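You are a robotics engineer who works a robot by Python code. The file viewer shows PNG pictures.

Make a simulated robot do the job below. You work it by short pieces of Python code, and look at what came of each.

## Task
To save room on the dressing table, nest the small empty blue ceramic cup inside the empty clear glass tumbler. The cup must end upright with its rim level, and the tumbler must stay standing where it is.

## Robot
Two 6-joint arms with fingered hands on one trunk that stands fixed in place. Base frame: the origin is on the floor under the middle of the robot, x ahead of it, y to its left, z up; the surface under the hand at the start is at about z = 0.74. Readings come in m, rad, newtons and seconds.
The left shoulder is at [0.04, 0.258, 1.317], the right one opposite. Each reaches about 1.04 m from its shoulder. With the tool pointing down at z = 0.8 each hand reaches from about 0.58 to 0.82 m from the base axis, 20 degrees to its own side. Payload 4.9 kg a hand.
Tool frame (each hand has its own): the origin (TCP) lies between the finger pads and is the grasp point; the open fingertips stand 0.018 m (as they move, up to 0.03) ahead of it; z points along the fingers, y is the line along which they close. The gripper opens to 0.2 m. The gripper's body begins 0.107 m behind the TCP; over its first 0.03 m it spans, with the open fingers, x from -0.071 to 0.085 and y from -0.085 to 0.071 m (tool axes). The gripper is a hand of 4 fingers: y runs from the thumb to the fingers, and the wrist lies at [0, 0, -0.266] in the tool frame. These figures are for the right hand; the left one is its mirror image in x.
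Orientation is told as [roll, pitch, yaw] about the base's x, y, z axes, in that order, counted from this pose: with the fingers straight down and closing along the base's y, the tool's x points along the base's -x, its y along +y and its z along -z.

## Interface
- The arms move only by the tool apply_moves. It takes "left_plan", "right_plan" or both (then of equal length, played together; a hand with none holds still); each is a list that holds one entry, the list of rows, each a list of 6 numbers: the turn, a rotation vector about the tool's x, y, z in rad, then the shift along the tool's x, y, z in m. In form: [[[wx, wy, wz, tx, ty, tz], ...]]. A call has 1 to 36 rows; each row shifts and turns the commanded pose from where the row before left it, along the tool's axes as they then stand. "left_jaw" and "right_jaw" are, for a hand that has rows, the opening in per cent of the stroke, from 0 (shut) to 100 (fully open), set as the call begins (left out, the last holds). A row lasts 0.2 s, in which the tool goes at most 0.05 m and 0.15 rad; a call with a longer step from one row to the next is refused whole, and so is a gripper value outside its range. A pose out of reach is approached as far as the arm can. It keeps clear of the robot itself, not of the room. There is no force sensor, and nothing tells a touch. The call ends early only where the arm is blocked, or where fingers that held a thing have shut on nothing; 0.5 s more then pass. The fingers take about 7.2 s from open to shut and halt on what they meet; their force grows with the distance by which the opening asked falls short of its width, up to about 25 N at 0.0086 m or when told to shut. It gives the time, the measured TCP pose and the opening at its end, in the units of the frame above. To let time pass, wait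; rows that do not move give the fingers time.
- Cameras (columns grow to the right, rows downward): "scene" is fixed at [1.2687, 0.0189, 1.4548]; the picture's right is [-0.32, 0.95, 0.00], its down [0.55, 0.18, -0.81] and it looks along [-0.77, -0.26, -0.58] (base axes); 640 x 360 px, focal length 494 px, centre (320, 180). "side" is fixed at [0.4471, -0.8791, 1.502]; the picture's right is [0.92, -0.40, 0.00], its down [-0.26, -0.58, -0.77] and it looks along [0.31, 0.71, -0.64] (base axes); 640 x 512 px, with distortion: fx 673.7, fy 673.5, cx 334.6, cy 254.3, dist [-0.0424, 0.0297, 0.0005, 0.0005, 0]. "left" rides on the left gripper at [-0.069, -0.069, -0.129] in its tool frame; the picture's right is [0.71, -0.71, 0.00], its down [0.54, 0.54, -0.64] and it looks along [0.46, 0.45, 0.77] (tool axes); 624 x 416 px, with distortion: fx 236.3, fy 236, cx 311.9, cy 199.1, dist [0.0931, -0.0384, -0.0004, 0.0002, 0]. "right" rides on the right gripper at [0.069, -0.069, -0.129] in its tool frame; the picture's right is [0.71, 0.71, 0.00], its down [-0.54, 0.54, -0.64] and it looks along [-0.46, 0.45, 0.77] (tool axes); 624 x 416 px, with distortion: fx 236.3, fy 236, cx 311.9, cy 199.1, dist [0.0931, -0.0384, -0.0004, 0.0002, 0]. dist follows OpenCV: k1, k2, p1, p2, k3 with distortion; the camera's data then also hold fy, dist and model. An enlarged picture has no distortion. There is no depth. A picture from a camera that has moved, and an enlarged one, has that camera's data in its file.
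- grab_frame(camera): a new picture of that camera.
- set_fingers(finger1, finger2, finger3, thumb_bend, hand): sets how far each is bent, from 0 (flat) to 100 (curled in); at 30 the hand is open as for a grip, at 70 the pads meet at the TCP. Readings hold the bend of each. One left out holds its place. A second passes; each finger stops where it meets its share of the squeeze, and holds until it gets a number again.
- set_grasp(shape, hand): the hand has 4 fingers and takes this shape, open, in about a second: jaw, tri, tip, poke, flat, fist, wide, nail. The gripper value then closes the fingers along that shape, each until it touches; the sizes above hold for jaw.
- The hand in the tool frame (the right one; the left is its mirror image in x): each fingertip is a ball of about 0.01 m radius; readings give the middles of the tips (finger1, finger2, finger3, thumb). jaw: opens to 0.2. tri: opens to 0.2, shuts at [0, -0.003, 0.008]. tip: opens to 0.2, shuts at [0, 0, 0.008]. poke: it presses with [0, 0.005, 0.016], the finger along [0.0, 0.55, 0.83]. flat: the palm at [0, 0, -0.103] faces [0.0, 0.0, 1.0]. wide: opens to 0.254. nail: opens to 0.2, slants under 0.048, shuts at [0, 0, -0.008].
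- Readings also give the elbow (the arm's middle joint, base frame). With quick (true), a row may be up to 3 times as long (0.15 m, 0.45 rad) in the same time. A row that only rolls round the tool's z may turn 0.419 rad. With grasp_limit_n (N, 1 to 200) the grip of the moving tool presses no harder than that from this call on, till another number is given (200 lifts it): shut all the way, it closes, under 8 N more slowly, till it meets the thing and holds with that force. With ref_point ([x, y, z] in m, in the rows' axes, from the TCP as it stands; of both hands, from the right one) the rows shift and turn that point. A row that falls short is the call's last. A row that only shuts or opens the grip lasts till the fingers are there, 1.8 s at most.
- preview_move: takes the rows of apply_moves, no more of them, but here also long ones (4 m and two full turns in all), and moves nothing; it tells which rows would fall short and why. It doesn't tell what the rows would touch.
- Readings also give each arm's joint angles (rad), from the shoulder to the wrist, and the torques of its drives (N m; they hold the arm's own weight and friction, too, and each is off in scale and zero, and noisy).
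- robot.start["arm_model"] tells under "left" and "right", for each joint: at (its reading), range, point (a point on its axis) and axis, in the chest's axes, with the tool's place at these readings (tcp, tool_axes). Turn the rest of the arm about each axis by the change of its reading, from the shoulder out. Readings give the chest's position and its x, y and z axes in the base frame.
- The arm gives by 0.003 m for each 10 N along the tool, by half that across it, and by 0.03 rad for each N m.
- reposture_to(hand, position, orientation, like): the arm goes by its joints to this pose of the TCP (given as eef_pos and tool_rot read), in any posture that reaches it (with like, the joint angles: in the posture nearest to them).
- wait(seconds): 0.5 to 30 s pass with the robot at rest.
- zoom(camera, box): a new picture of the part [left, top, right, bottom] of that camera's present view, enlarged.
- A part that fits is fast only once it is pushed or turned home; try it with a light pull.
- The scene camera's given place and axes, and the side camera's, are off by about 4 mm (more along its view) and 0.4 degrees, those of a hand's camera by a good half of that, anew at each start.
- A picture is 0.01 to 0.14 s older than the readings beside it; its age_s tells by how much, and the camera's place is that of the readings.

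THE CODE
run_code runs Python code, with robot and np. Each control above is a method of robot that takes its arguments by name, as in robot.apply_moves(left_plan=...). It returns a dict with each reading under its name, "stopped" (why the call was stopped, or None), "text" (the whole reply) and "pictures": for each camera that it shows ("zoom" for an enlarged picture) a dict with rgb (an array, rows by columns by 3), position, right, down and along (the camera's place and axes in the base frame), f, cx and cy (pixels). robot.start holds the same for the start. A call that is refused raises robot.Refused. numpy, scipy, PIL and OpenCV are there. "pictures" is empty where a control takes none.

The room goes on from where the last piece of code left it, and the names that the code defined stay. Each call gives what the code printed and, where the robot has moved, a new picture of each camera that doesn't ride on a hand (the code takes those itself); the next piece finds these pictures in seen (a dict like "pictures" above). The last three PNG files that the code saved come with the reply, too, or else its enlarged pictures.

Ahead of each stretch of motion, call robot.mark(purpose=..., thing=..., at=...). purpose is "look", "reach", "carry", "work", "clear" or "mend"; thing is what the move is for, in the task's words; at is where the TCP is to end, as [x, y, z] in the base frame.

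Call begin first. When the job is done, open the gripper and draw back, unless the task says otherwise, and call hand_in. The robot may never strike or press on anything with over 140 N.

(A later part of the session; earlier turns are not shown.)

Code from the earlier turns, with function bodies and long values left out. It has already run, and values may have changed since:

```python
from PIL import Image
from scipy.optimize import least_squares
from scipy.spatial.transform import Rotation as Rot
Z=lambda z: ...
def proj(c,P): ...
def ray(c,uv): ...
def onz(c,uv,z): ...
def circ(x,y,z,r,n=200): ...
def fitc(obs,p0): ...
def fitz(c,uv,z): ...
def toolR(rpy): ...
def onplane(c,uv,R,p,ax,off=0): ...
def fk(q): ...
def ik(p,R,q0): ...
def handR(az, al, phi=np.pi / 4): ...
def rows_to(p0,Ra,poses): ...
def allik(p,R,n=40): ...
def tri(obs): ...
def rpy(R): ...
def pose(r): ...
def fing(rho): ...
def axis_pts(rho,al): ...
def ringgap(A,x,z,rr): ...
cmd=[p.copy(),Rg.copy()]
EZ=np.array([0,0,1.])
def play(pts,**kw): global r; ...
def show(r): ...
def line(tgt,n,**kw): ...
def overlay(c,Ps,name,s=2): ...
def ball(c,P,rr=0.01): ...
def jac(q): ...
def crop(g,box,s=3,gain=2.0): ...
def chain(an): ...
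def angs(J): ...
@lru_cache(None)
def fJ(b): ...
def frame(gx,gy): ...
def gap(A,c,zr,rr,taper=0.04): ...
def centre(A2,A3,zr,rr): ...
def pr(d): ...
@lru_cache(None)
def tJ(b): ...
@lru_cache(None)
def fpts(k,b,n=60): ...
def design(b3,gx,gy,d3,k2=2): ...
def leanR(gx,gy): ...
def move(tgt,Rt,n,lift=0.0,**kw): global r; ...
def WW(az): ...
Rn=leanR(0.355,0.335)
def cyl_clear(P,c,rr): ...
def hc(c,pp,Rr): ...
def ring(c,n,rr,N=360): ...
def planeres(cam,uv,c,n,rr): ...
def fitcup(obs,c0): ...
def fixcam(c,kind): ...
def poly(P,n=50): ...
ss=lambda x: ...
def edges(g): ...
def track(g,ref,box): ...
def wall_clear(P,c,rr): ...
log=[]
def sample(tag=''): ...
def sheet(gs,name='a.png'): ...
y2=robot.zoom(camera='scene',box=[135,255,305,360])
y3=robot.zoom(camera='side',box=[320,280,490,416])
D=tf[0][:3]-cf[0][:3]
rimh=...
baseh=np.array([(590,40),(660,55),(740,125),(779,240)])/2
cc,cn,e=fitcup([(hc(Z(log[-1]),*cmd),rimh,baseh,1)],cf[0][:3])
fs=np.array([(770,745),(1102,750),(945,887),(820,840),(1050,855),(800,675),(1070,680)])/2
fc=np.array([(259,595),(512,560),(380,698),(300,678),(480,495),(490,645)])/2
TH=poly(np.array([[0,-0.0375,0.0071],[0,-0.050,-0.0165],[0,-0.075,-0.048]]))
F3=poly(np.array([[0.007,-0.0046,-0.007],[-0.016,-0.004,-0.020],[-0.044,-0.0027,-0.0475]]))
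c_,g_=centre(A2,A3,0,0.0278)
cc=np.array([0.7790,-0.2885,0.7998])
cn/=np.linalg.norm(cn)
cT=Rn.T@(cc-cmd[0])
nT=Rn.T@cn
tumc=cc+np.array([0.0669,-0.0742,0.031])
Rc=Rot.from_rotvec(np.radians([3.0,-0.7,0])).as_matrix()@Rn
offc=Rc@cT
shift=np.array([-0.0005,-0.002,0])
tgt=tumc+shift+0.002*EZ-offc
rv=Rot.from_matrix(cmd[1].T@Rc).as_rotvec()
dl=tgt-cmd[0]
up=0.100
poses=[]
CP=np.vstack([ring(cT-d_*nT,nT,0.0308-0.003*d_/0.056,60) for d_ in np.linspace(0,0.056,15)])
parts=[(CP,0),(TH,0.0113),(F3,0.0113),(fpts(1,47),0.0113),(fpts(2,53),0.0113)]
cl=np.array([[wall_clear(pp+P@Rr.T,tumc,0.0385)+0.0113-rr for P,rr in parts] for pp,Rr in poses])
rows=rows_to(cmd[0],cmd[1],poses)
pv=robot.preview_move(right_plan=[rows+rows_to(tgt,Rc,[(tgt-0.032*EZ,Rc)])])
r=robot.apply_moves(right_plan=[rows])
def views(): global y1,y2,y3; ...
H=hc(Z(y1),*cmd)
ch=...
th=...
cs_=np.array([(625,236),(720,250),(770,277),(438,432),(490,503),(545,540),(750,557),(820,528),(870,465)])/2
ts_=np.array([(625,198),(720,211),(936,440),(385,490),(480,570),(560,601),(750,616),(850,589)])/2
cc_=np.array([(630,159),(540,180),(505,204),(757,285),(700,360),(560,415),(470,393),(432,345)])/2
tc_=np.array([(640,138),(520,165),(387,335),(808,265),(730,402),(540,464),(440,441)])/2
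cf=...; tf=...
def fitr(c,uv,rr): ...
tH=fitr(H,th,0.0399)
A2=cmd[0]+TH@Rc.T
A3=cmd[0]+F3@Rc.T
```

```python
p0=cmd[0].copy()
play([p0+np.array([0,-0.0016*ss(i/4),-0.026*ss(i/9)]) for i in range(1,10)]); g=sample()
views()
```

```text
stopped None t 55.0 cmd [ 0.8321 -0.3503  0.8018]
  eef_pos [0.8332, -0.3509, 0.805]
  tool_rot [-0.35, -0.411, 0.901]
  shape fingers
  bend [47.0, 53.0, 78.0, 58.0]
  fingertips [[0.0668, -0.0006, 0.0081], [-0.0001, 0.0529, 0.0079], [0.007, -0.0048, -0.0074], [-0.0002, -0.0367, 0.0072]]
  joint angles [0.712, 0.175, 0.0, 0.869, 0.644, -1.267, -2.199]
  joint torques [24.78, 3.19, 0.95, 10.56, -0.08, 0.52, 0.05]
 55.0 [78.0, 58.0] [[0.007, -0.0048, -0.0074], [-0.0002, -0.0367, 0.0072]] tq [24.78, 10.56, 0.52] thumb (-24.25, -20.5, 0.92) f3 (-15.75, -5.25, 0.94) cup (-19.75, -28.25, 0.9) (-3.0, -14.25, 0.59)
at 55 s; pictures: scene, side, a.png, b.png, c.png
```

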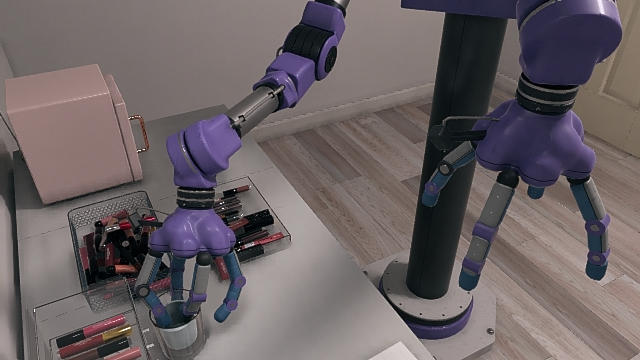

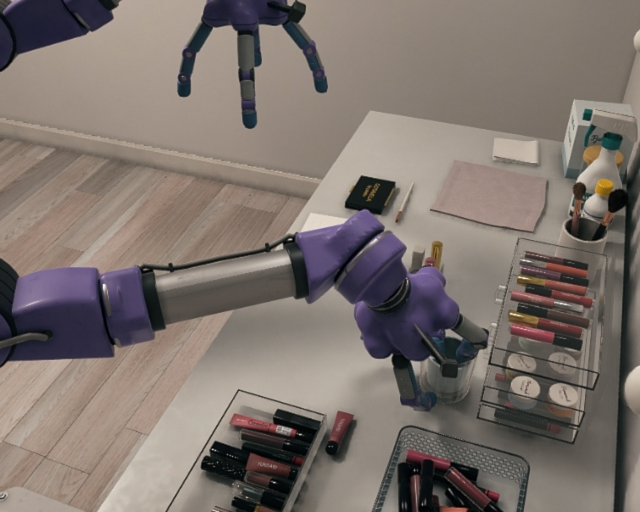

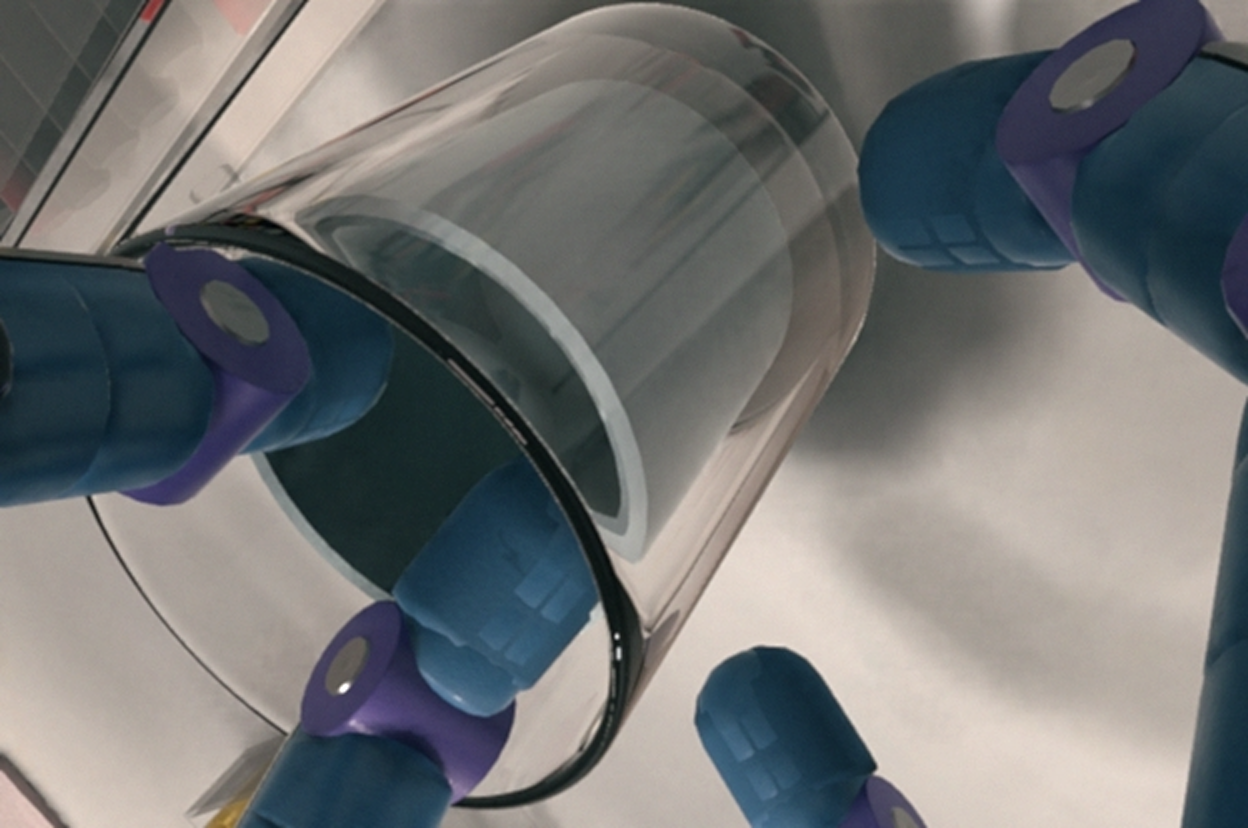

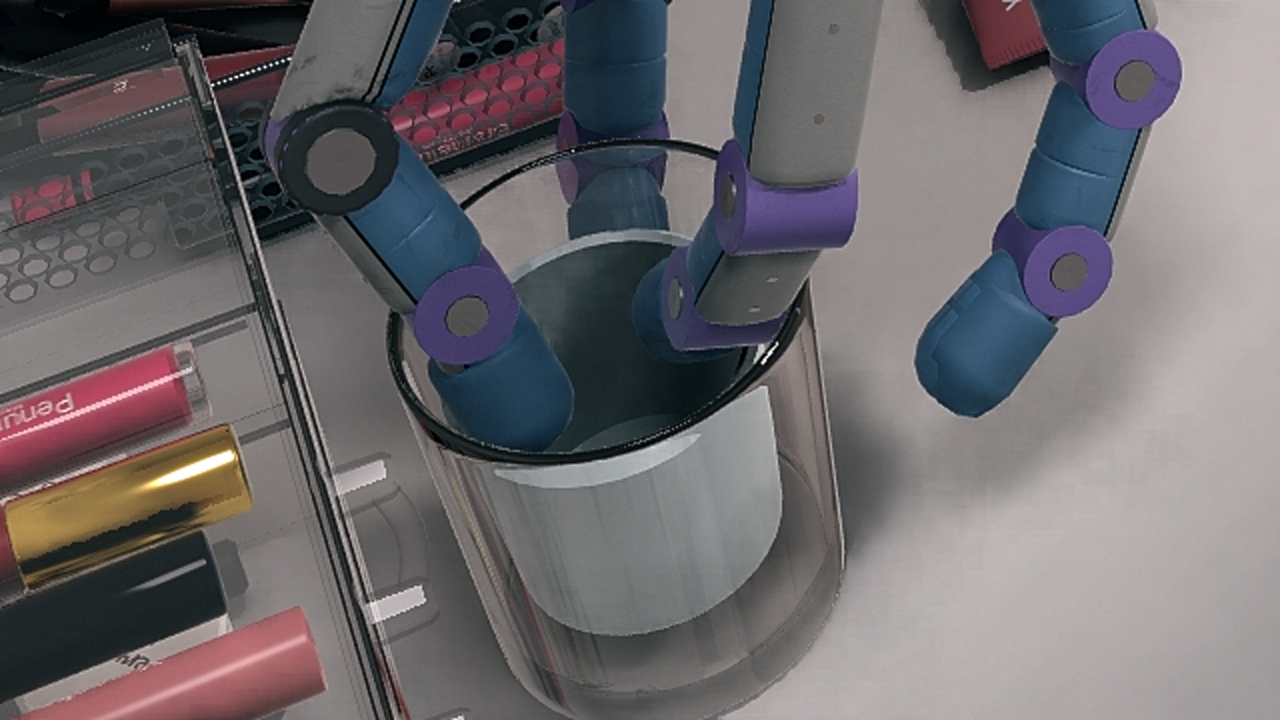

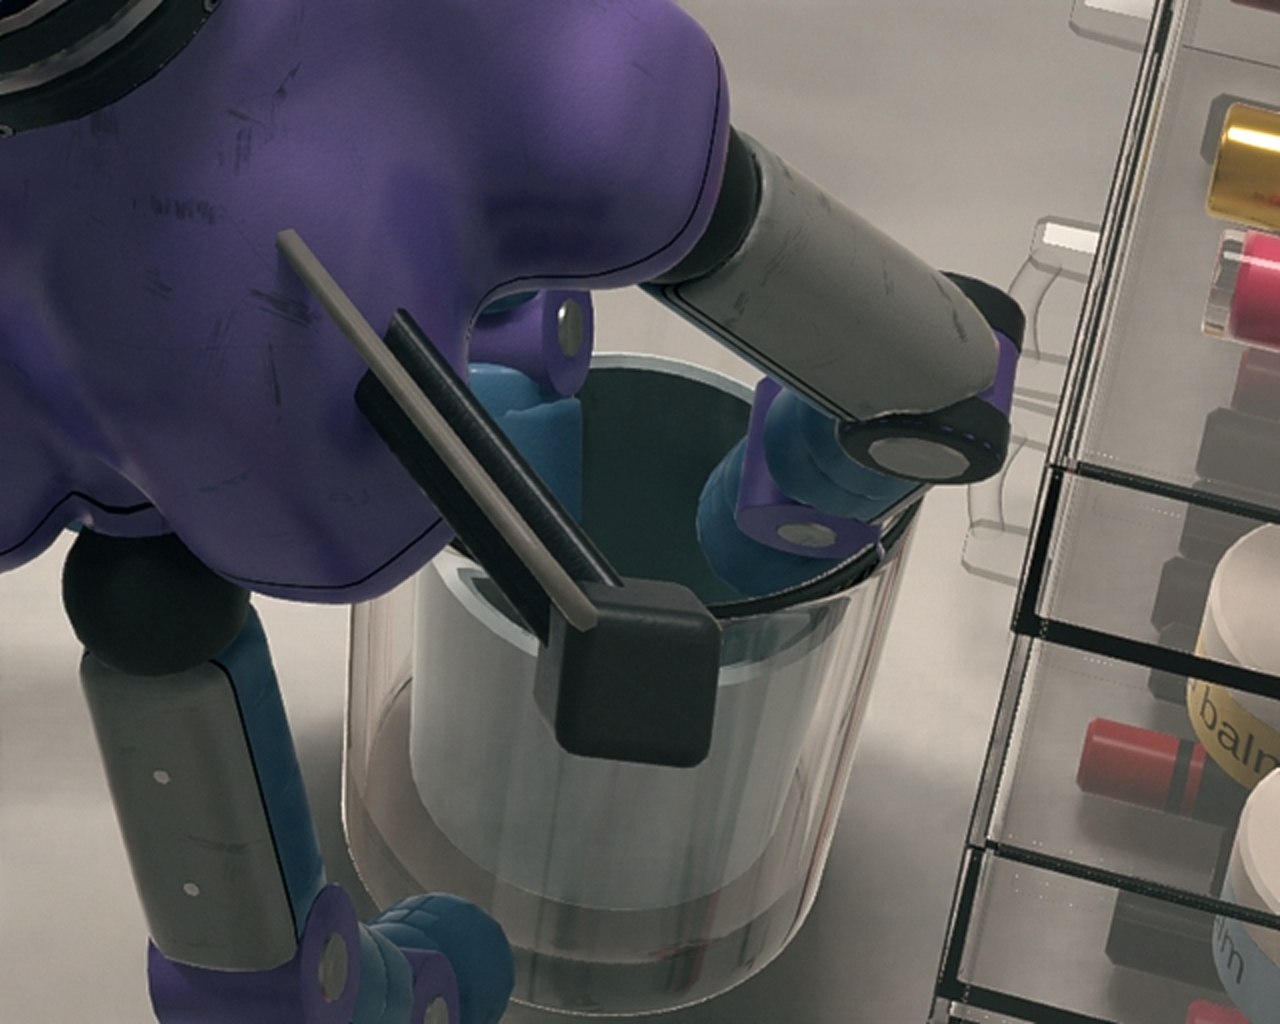

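```python
p15,R15=pose(r); print(fk(r['right_joint angles'])[0])
TF=np.array([0.8462,-0.3650,0.8293])
H=hc(Z(y1),p15,R15)
th=np.array([(115,250),(170,224),(250,218),(370,278),(480,370),(570,490),(625,600),(630,700),(560,795),(470,808),(90,500),(170,633),(275,730)])/2
tH=fitr(H,th,0.0399); print('tumbler hand',tH,'cup',fitr(H,ch,0.0306)-tH)
cs_=np.array([(610,352),(690,362),(750,385)])/2; cc_=np.array([(640,228),(560,246),(512,275),(690,238)])/2
s=least_squares(lambda x:np.r_[planeres(Z(y3),cs_,x,EZ,0.031),planeres(Z(y2),cc_,x,EZ,0.031)],[0.846,-0.366,0.81]); print('cup fixed',s.x-TF)
X,Y=R15[:,0],R15[:,1]
def knuckle(o1,o2,ax):
    s=least_squares(lambda x:np.r_[proj(o1[0],x[:3]+o1[2]*x[3]*ax)[0]-o1[1],proj(o2[0],x[:3]+o2[2]*x[3]*ax)[0]-o2[1],(x[3]-0.0115)*3000],[0.85,-0.37,0.83,0.0115]); return s.x
kt=knuckle((Z(y2),np.array([466,316])/2,-1),(Z(y3),np.array([806,535])/2,1),X)
kf=knuckle((Z(y2),np.array([676,297])/2,-1),(Z(y3),np.array([569,327])/2,-1),Y)
print(kt[:3]-TF,kt[3],kf[:3]-TF)
KT=np.vstack([ring(kt[:3]-TF+s_*0.011*X,X,0.0096,90) for s_ in (-1,1)]); KF=np.vstack([ring(kf[:3]-TF+s_*0.011*Y,Y,0.0096,90) for s_ in (-1,1)])
for K in (KT,KF):
    for half in (K[:90],K[90:]):
        rad=np.linalg.norm(half[:,:2],axis=1); i=rad.argmax(); print(rad[i].round(4),half[i].round(4),[rad[half[:,2]<z].max().round(4) if (half[:,2]<z).any() else None for z in (0,0.004,0.008)])
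A2=p15+TH@R15.T; A3=p15+F3@R15.T; A2+=kt[:3]-TF-A2[49]; A3+=kf[:3]-TF-A3[49]
for dz in (0,0.004,0.008): print(dz,[round(gap(A,np.zeros(2),dz,0.0375)[0]*1e3,1) for A in (A2,A3)],centre(A2,A3,dz,0.0375))
```

```text
[ 0.8328454  -0.35018247  0.80627735]
tumbler hand [ 0.84620016 -0.36449938  0.83012402] cup [-0.05942581 -0.06829092  0.08085679]
cup fixed [-0.00026014 -0.00297781 -0.01948391]
[ 0.01266836 -0.02244068  0.00551917] 0.011218925501373891 [-0.01094029  0.02378774 -0.00228595]
0.0335 [ 0.0265 -0.0204  0.0097] [None, np.float64(0.0307), np.float64(0.0332)]
0.0391 [ 0.0131 -0.0369  0.0034] [np.float64(0.0385), np.float64(0.0391), np.float64(0.0391)]
0.0232 [0.0023 0.0231 0.0037] [np.float64(0.0227), np.float64(0.0232), np.float64(0.0232)]
0.0404 [-0.0137  0.038  -0.0003] [np.float64(0.0404), np.float64(0.0404), np.float64(0.0404)]
0 [np.float64(2.5), np.float64(-1.1)] (array([0.00122179, 0.00278553]), np.float64(0.0007335838459790172))
0.004 [np.float64(0.9), np.float64(-2.9)] (array([0.00105499, 0.00276005]), np.float64(-0.0009539495683108211))
0.008 [np.float64(-1.0), np.float64(-4.7)] (array([0.00115151, 0.00273468]), np.float64(-0.002759911439584986))
at 55 s; pictures: none, as the robot has not moved
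```

```python
robot.mark(purpose='clear',thing='small blue ceramic cup',at=(cmd[0]+np.array([-0.07,0.02,0.17])).tolist())
r=robot.set_fingers(thumb_bend=64.5,hand='right'); show(r); g=sample()
views()
```

```text
stopped None t 56.2 cmd [ 0.8321 -0.3503  0.8018]
  eef_pos [0.8311, -0.3494, 0.8021]
  tool_rot [-0.341, -0.409, 0.9]
  shape fingers
  bend [47.0, 53.0, 79.0, 66.0]
  fingertips [[0.0668, -0.0006, 0.0081], [-0.0001, 0.0529, 0.0079], [0.0083, -0.0052, -0.0073], [-0.0011, -0.0238, 0.0099]]
  joint angles [0.712, 0.176, 0.0, 0.86, 0.646, -1.267, -2.203]
  joint torques [27.38, 3.72, 1.01, 12.94, 0.37, 0.95, -0.01]
 56.2 [79.0, 66.0] [[0.0083, -0.0052, -0.0073], [-0.0011, -0.0238, 0.0099]] tq [27.38, 12.94, 0.95] thumb (63.75, -68.75, 0.54) f3 (-7.25, -3.0, 0.95) cup (-5.5, 4.0, 0.91) (2.25, -14.5, 0.79)
at 56 s; pictures: scene, side, a.png, b.png, c.png
```

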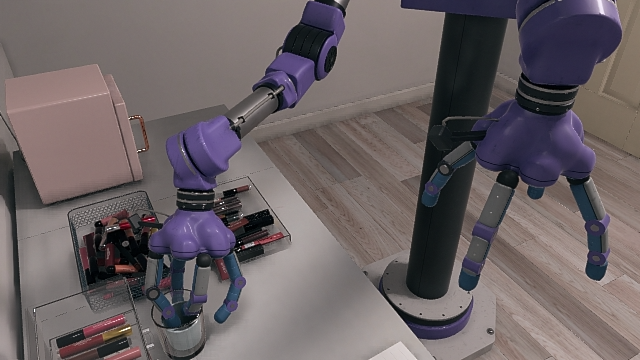

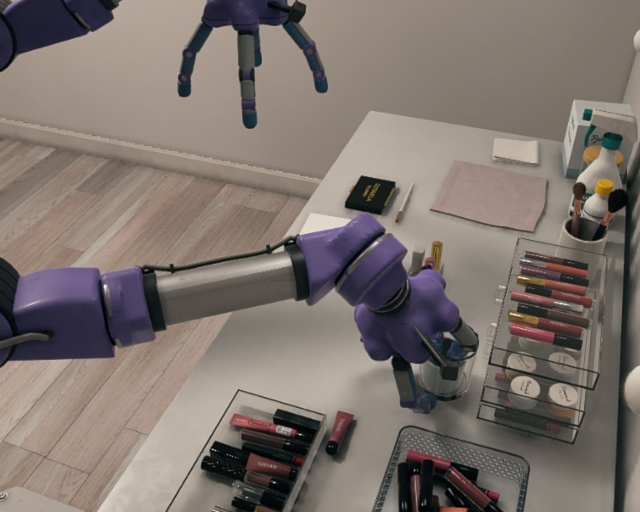

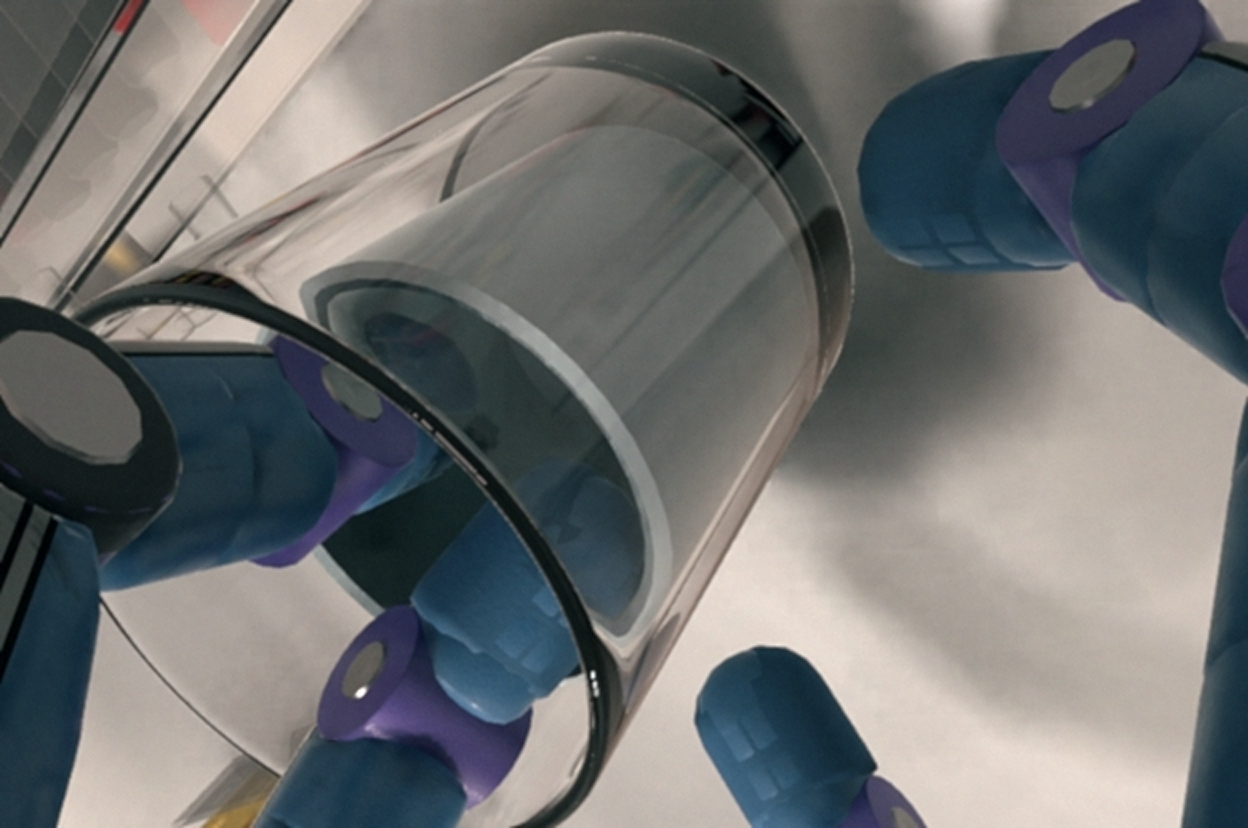

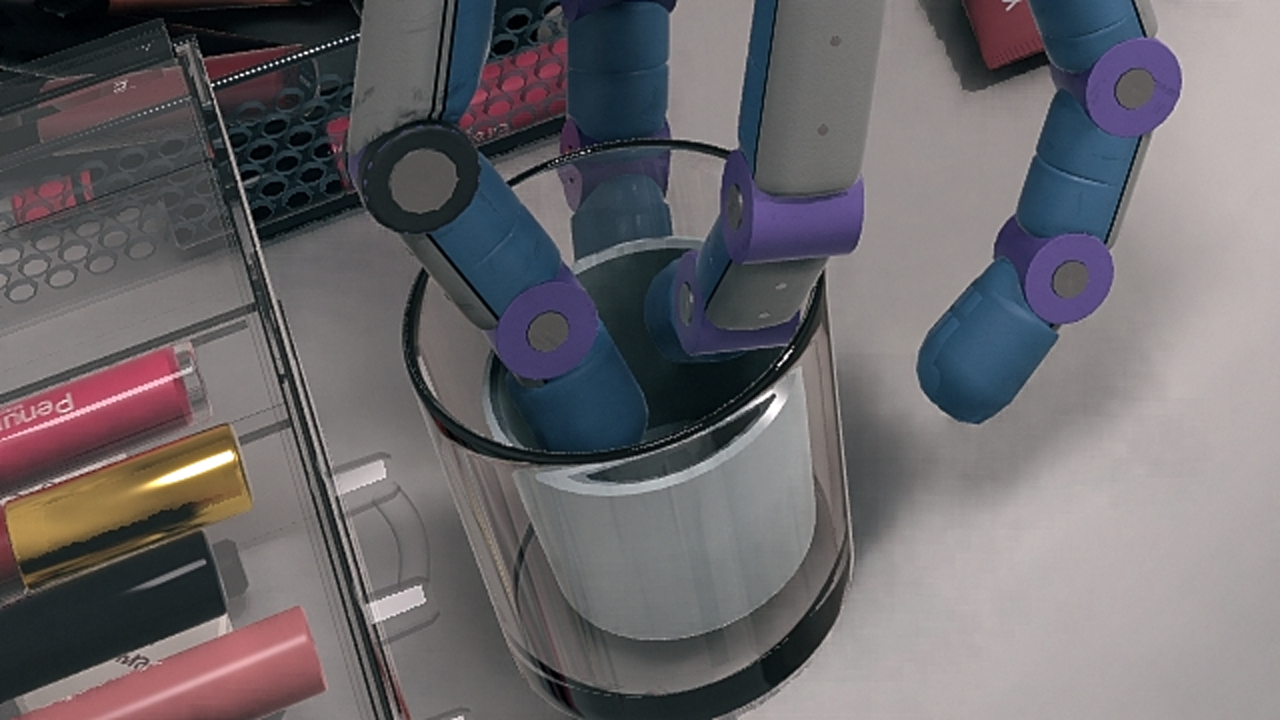

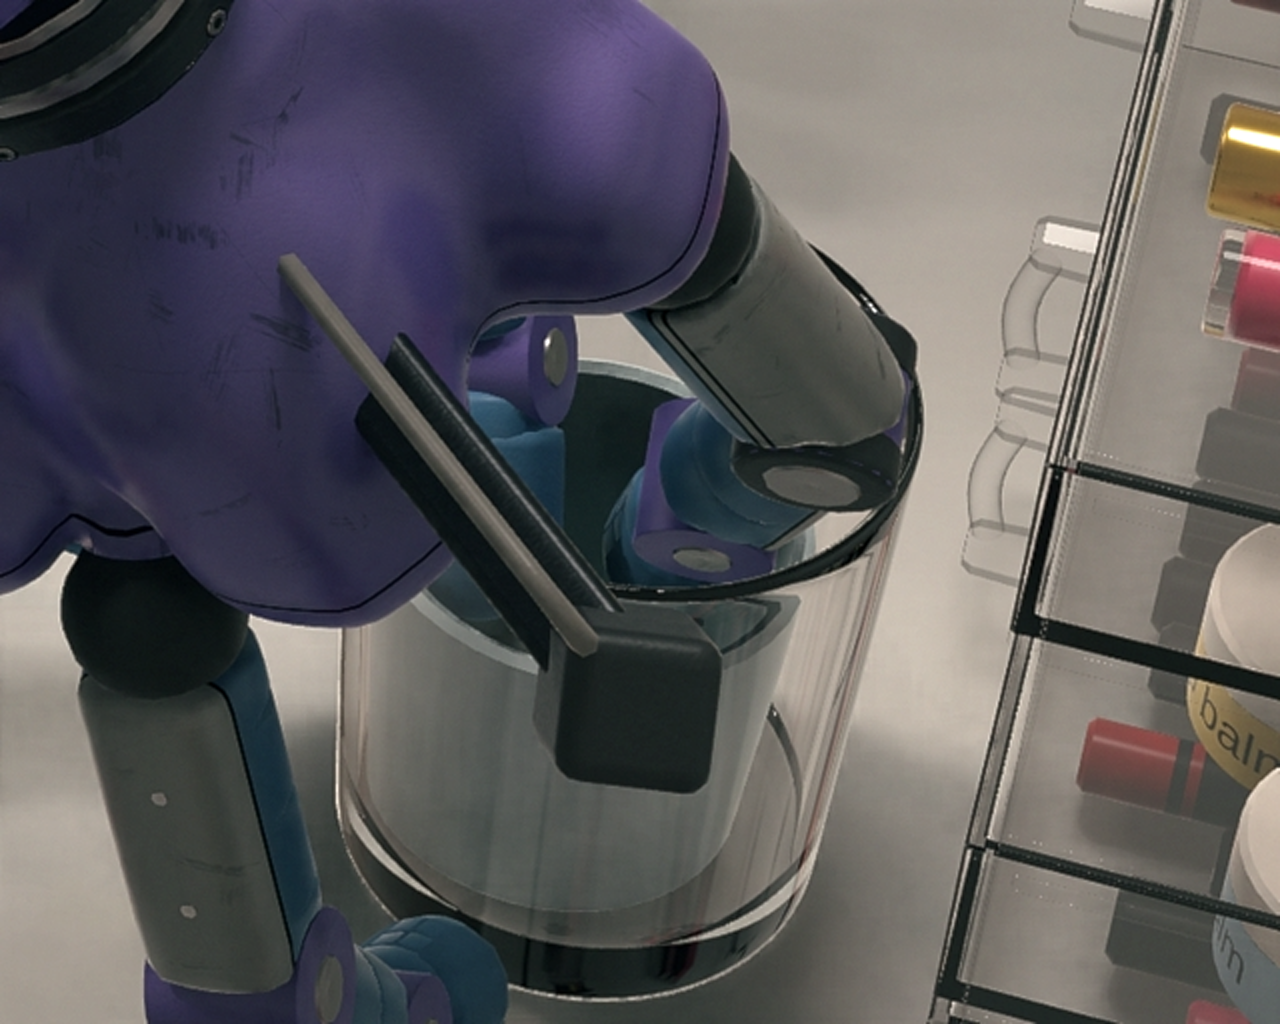

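```python
p0=cmd[0].copy()
play([p0+np.array([0.003*ss(i/3),-0.0035*ss(i/3),0.020*ss((i-1.5)/5.5)]) for i in range(1,8)])
views()
```

```text
stopped None t 58.1 cmd [ 0.8351 -0.3538  0.8218]
  eef_pos [0.8343, -0.3527, 0.8218]
  tool_rot [-0.343, -0.409, 0.9]
  shape fingers
  bend [47.0, 53.0, 79.0, 66.0]
  fingertips [[0.0668, -0.0006, 0.0081], [-0.0001, 0.0529, 0.0079], [0.0091, -0.0006, -0.0088], [-0.0001, -0.0233, 0.0099]]
  joint angles [0.714, 0.182, 0.0, 0.906, 0.663, -1.323, -2.171]
  joint torques [27.5, 4.5, 0.58, 12.59, 0.23, 0.94, 0.09]
at 58 s; pictures: scene, side, a.png, b.png, c.png
```

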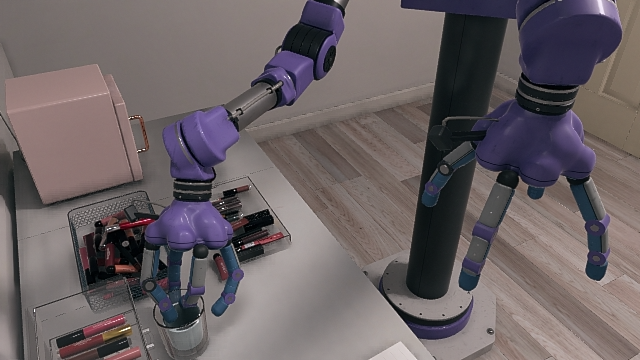

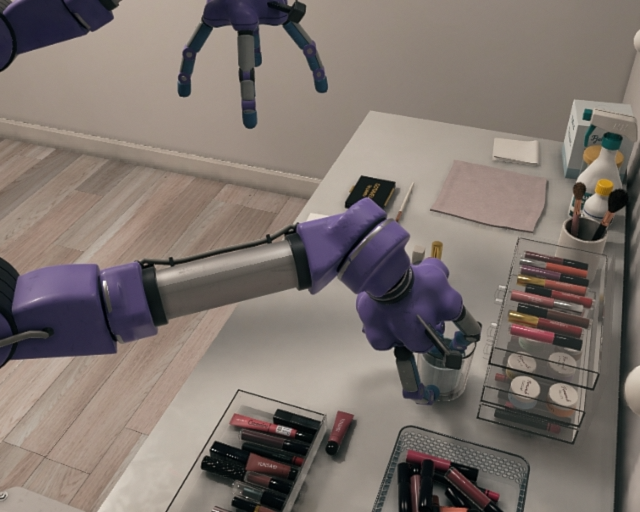

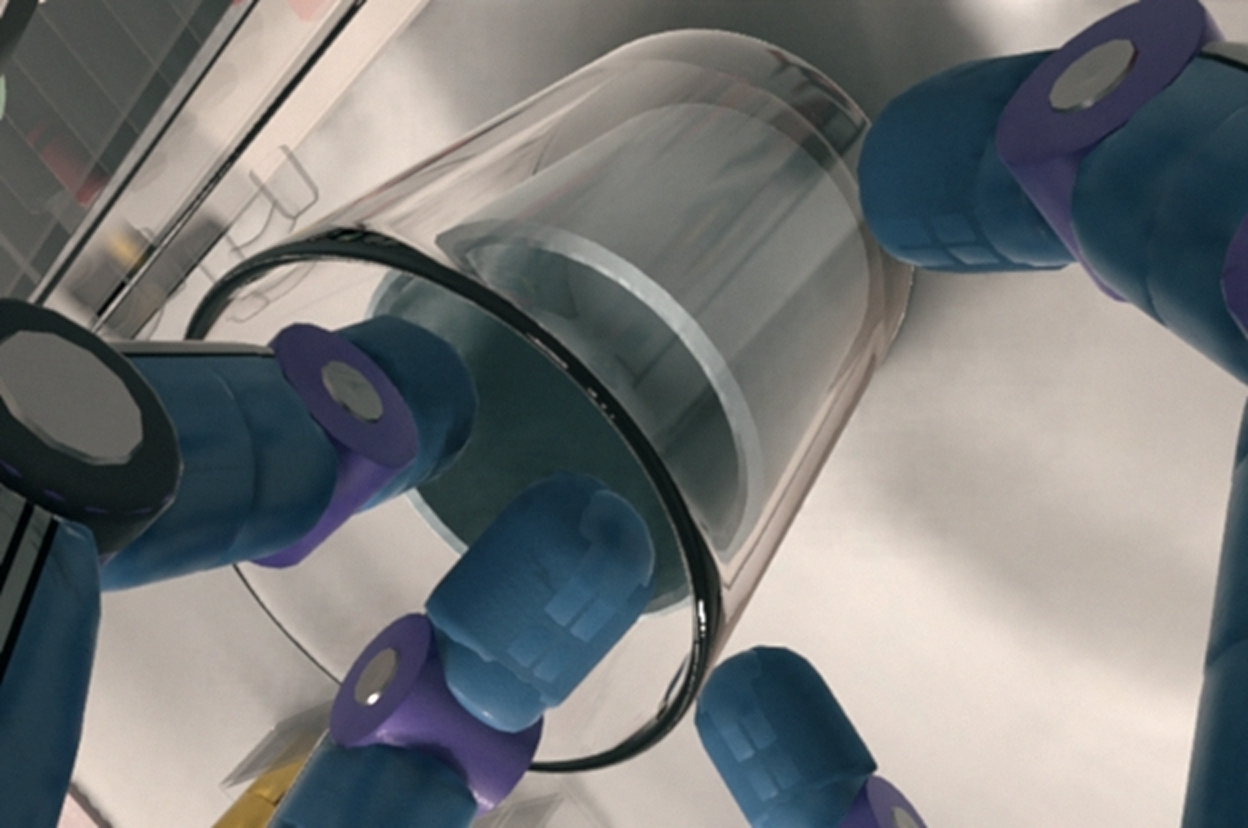

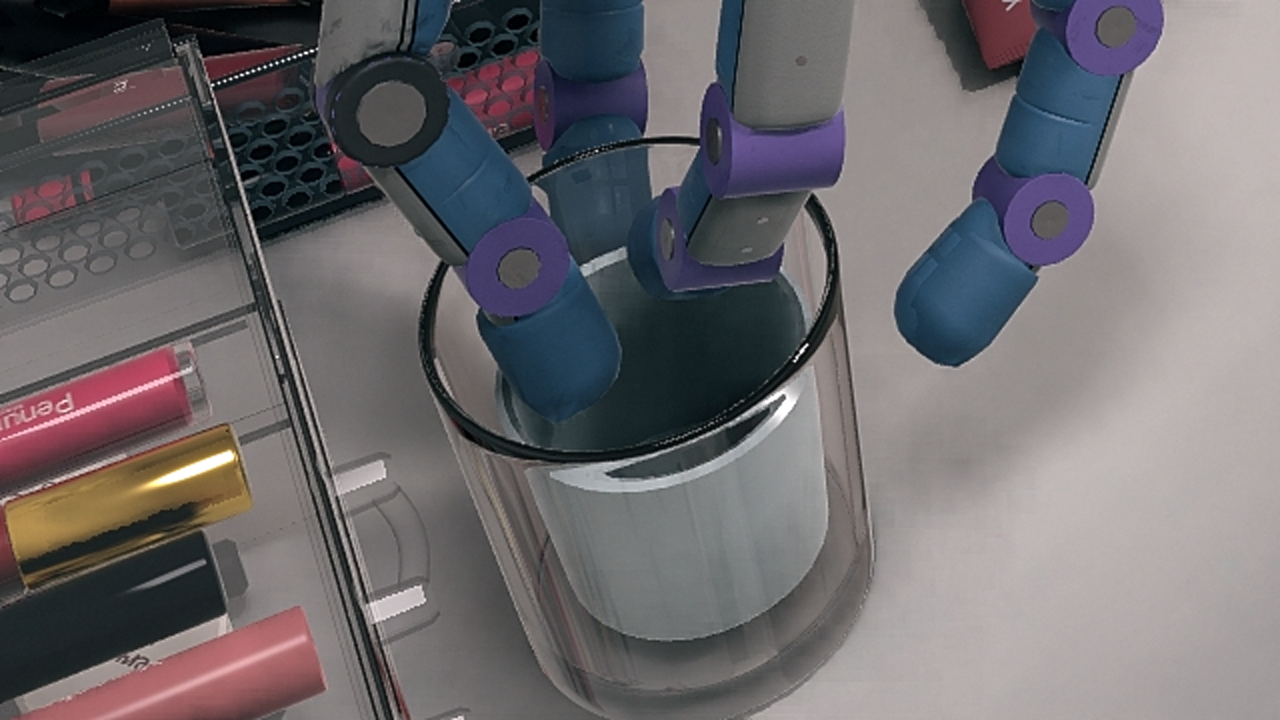

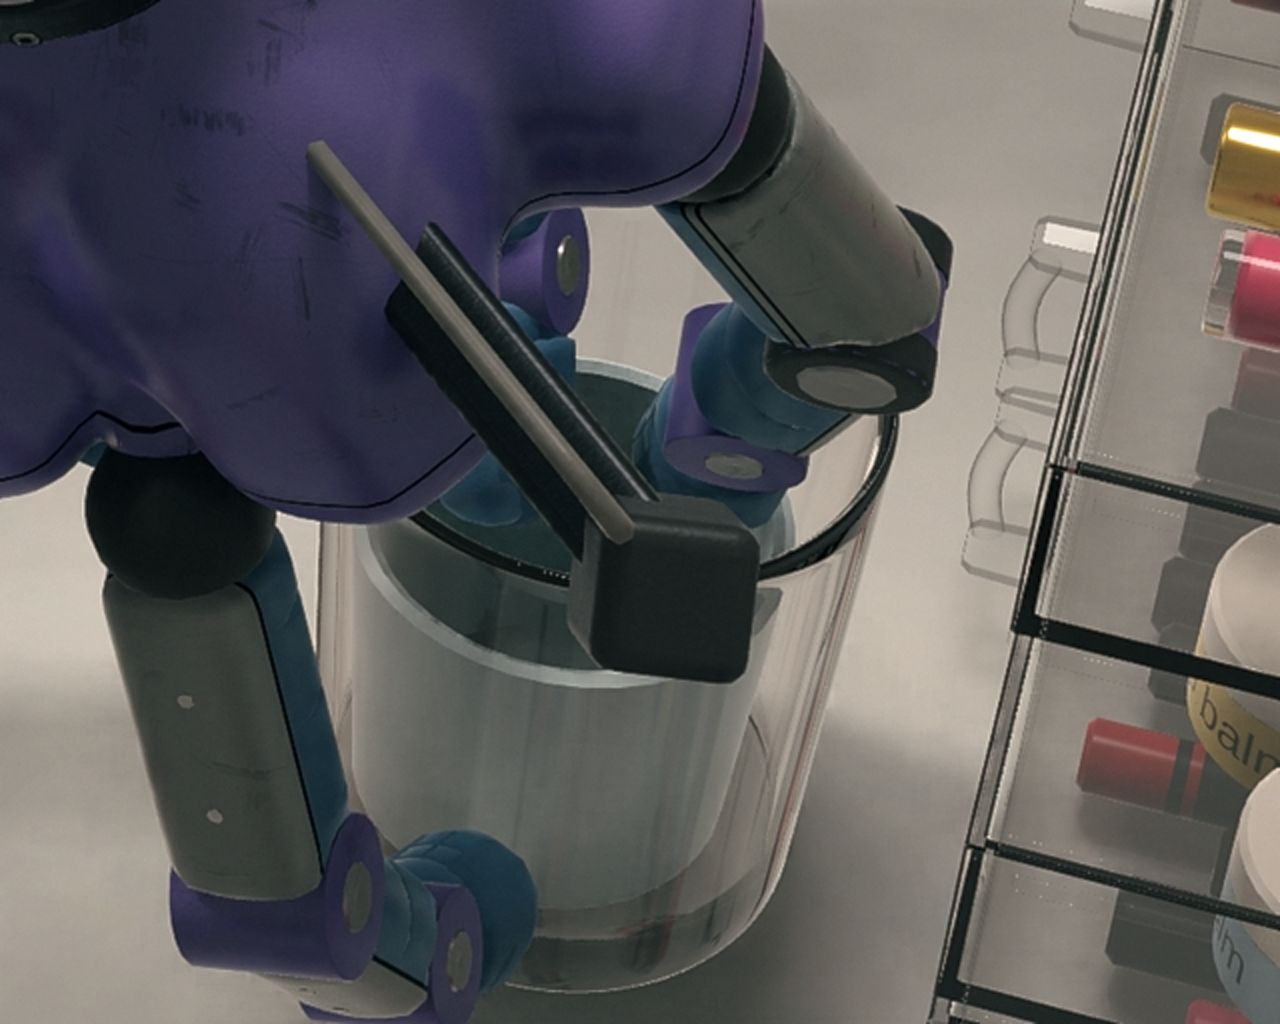

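```python
end=cmd[0]+np.array([-0.10,0.0,0.19])
robot.mark(purpose='clear',thing='small blue ceramic cup',at=end.tolist())
line(cmd[0]+np.array([-0.003,0,0.075]),5)
move(end,cmd[1],12,right_jaw=100)
q1=robot.zoom(camera='scene',box=[125,282,240,360]); q2=robot.zoom(camera='side',box=[390,310,500,405])
p16,R16=pose(r); HCn=robot.grab_frame(camera='right')['pictures']['right']; u_,v_=proj(HCn,[0.843,-0.358,0.79])[0]; print(u_,v_)
u_=float(np.clip(u_,54,570)); v_=float(np.clip(v_,36,380))
q3=robot.zoom(camera='right',box=[int(u_-54),int(v_-36),int(u_+54),int(v_+36)])
Image.fromarray(crop(q1,(0,0,640,360),2,1.3)).save('a.png');Image.fromarray(crop(q2,(0,0,640,512),2,1.3)).save('b.png');Image.fromarray(crop(q3,(0,0,624,414),2,1.3)).save('c.png')
```

```text
stopped None t 59.5 cmd [ 0.8321 -0.3538  0.8968]
  eef_pos [0.8311, -0.3543, 0.8965]
  tool_rot [-0.345, -0.408, 0.9]
  shape fingers
  bend [47.0, 53.0, 79.0, 66.0]
  fingertips [[0.0668, -0.0006, 0.0081], [-0.0001, 0.0529, 0.0079], [0.0091, -0.0006, -0.0088], [-0.0001, -0.0233, 0.0099]]
  joint angles [0.724, 0.202, 0.0, 1.072, 0.744, -1.539, -2.051]
  joint torques [28.22, 5.05, 1.35, 12.22, 0.3, 0.81, 0.11]
every row is in reach
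right fingertips at the last pose, as now bent (base frame): [[0.701, -0.401, 0.978], [0.705, -0.317, 0.989], [0.726, -0.361, 1.016], [0.755, -0.368, 1.01]]
stopped None t 62.1 cmd [ 0.7351 -0.3538  1.0118]
  eef_pos [0.7355, -0.3525, 1.0121]
  tool_rot [-0.346, -0.41, 0.903]
  shape jaw
  bend [30.0, 30.0, 30.0, 30.0]
  fingertips [[0.1097, 0.0002, 0.0087], [0.0, 0.1103, 0.0076], [-0.109, -0.0005, 0.0075], [-0.0006, -0.1106, 0.0081]]
  joint angles [0.572, 0.307, 0.0, 1.618, 1.079, -2.046, -1.669]
  joint torques [24.13, 6.47, 0.95, 10.78, 0.15, 0.72, 0.1]
323.78214142881205 63.90709577324478
at 62 s; pictures: scene, side, a.png, b.png, c.png
```

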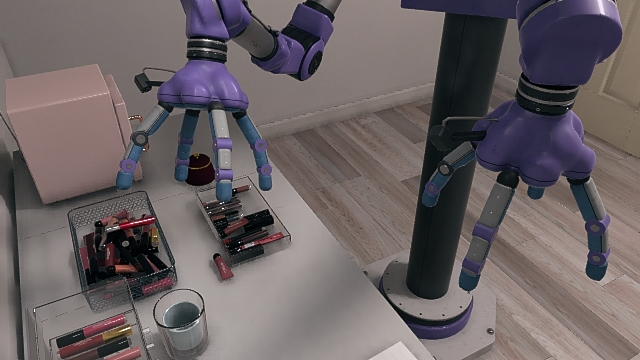

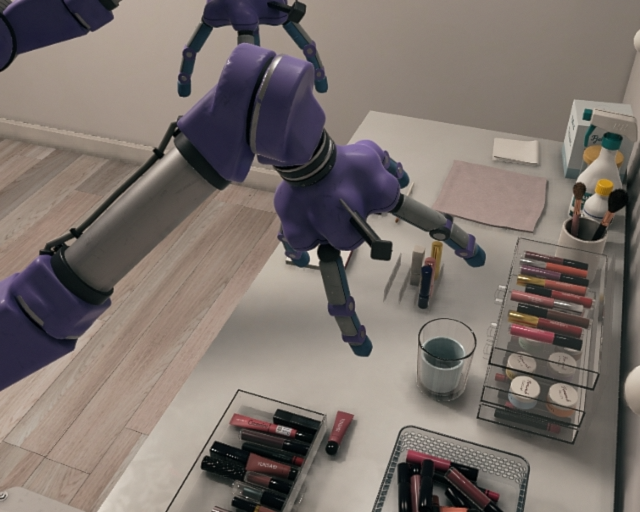

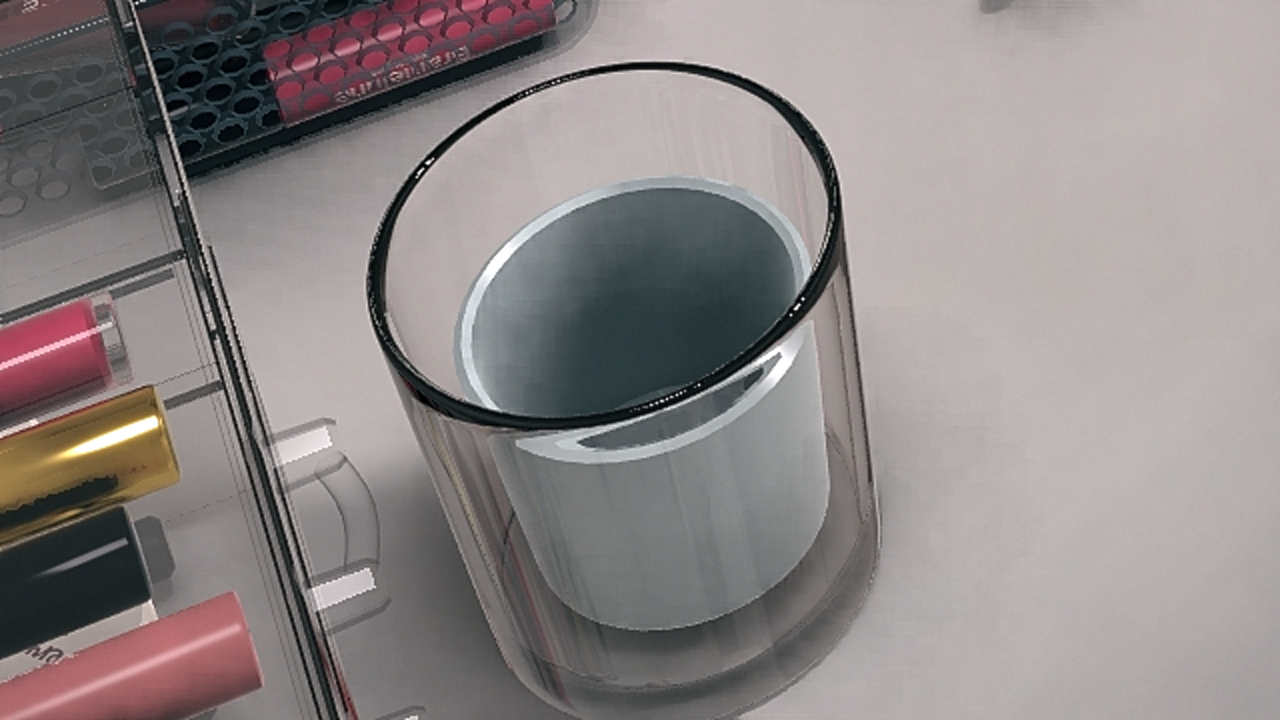

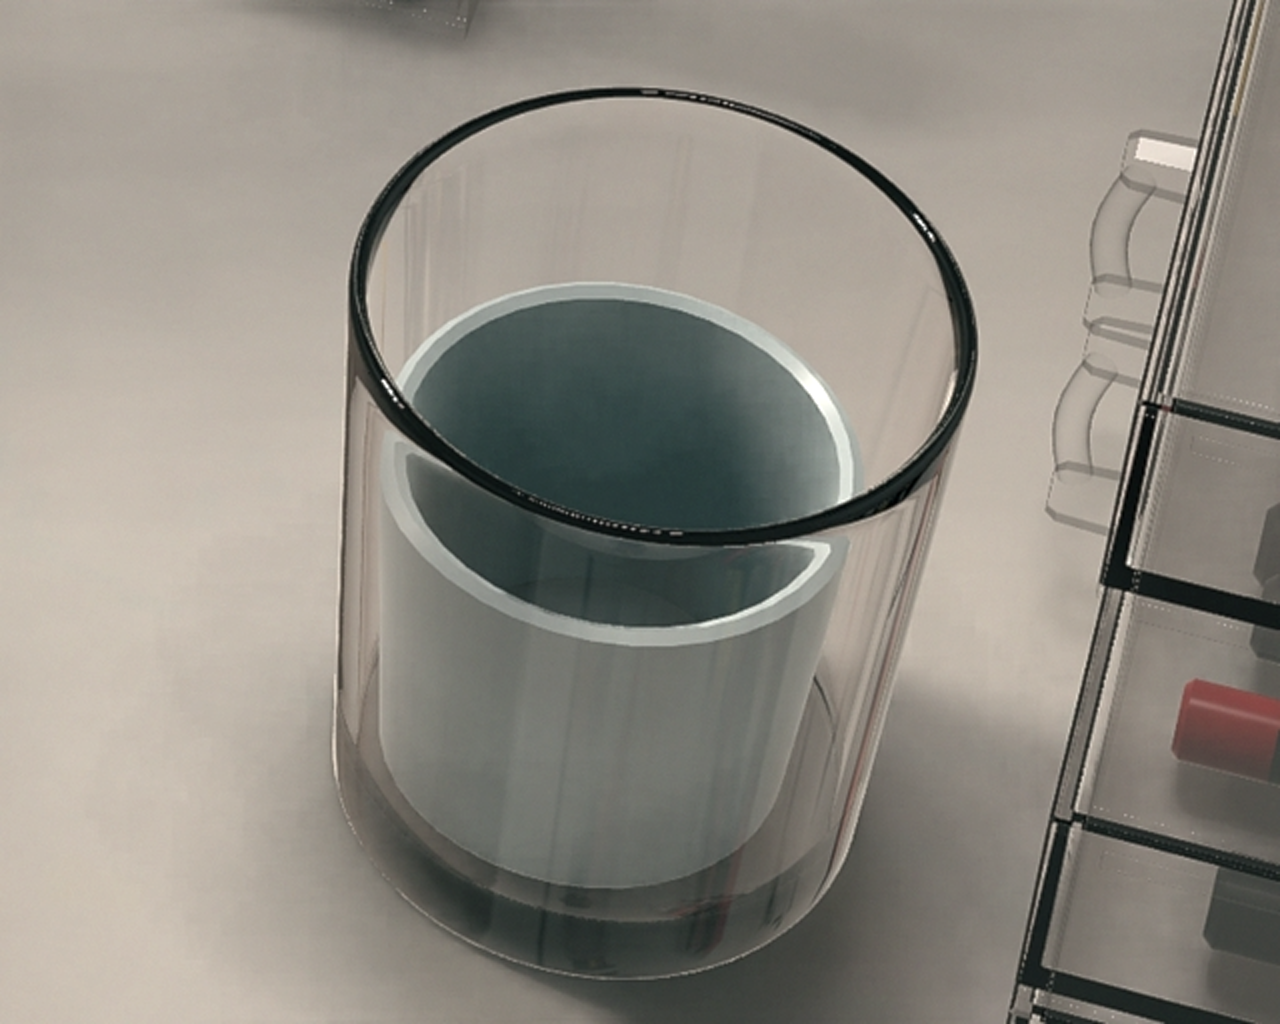

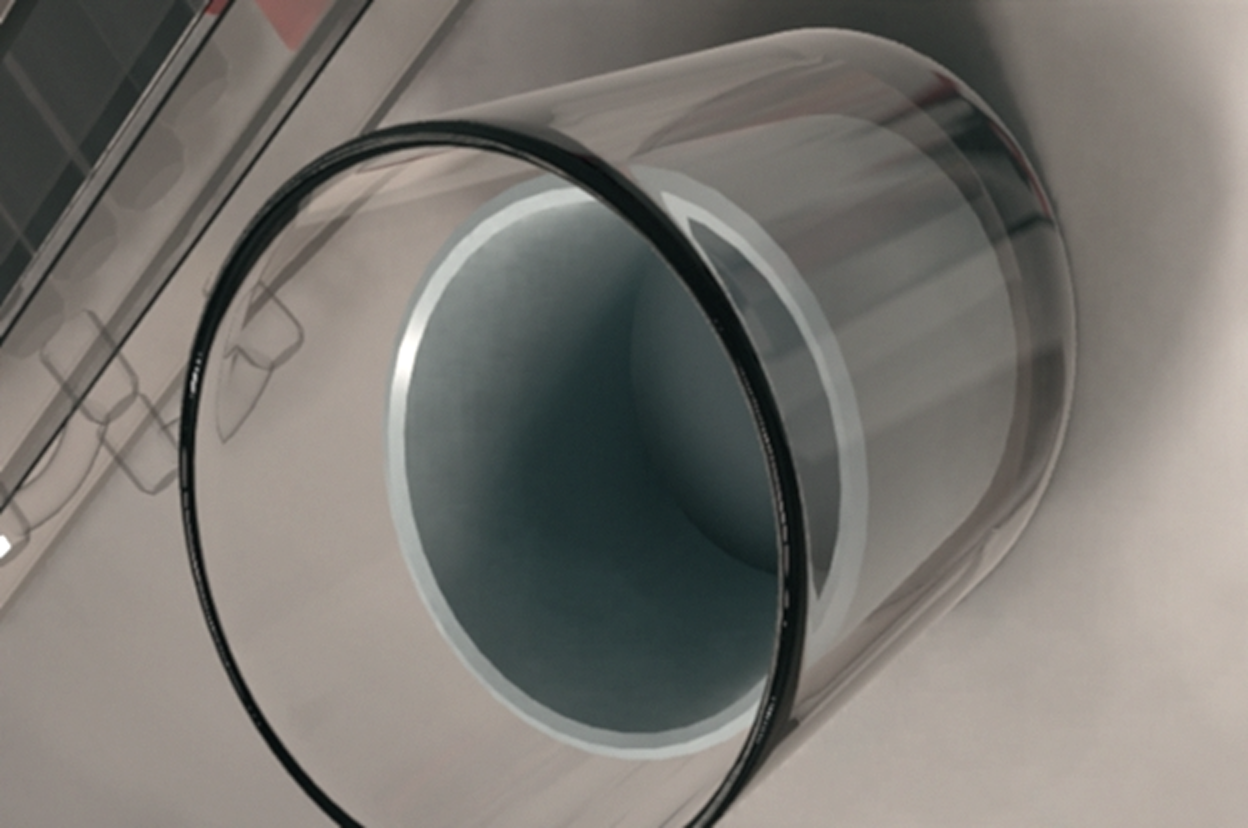

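```python
tf=fitc([(Z(q1),np.array([(645,61),(366,295),(843,210),(560,430),(450,128),(780,340),(790,103)])/2),(Z(q2),np.array([(625,86),(348,290),(979,345),(690,547),(450,470),(440,137),(880,170)])/2)],[0.846,-0.364,0.83,0.04])
print(tf,'shift',tf[0][:3]-TF)
obs=[(Z(q1),np.array([(665,176),(560,203),(490,260),(454,340),(470,393),(750,196),(808,265)])/2),
     (Z(q2),np.array([(590,282),(480,305),(400,380),(720,308),(815,375),(862,470)])/2)]
Hh=hc(Z(q3),p16,R16); uvh=np.array([(545,172),(460,225),(405,320),(385,430),(405,570),(480,690),(570,748),(650,761),(735,740)])/2
def res(x):
    n=np.r_[x[3:5],1]; n/=np.linalg.norm(n)
    return np.concatenate([planeres(c_,uv,x[:3],n,x[5]) for c_,uv in obs[:1]]+[planeres(*obs[1],x[:3]+np.r_[x[6:8],0],n,x[5]),planeres(Hh,uvh,x[:3]+np.r_[x[8:10],0],n,x[5]),0.05*x[6:10]])
s=least_squares(res,[0.843,-0.358,0.8,0,0,0.0307,0,0,0,0],x_scale=[1,1,1,20,20,1,1,1,1,1]); print(s.x.round(4),'tilt deg',np.degrees(np.hypot(*s.x[3:5])),np.abs(s.fun).max())
print(fitcup([(obs[0][0],obs[0][1],np.array([(655,630),(580,612),(770,585)])/2,1),(obs[1][0],obs[1][1],np.array([(600,889),(470,852),(730,850)])/2,1)],s.x[:3]))
```

```text
(array([ 0.84393411, -0.3595761 ,  0.82915852,  0.04019047]), np.float64(0.001624775143441233)) shift [-0.00226589  0.0054239  -0.00014148]
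[ 0.8443 -0.3587  0.8105 -0.0317 -0.028   0.0305 -0.0089 -0.0063 -0.0061
 -0.0016] tilt deg 2.4234280819124425 0.000741275462903191
(array([ 0.83949851, -0.36202749,  0.80474472]), array([-0.02426054, -0.05003767,  0.99845263]), np.float64(0.001852210138906657))
at 62 s; pictures: none, as the robot has not moved
```

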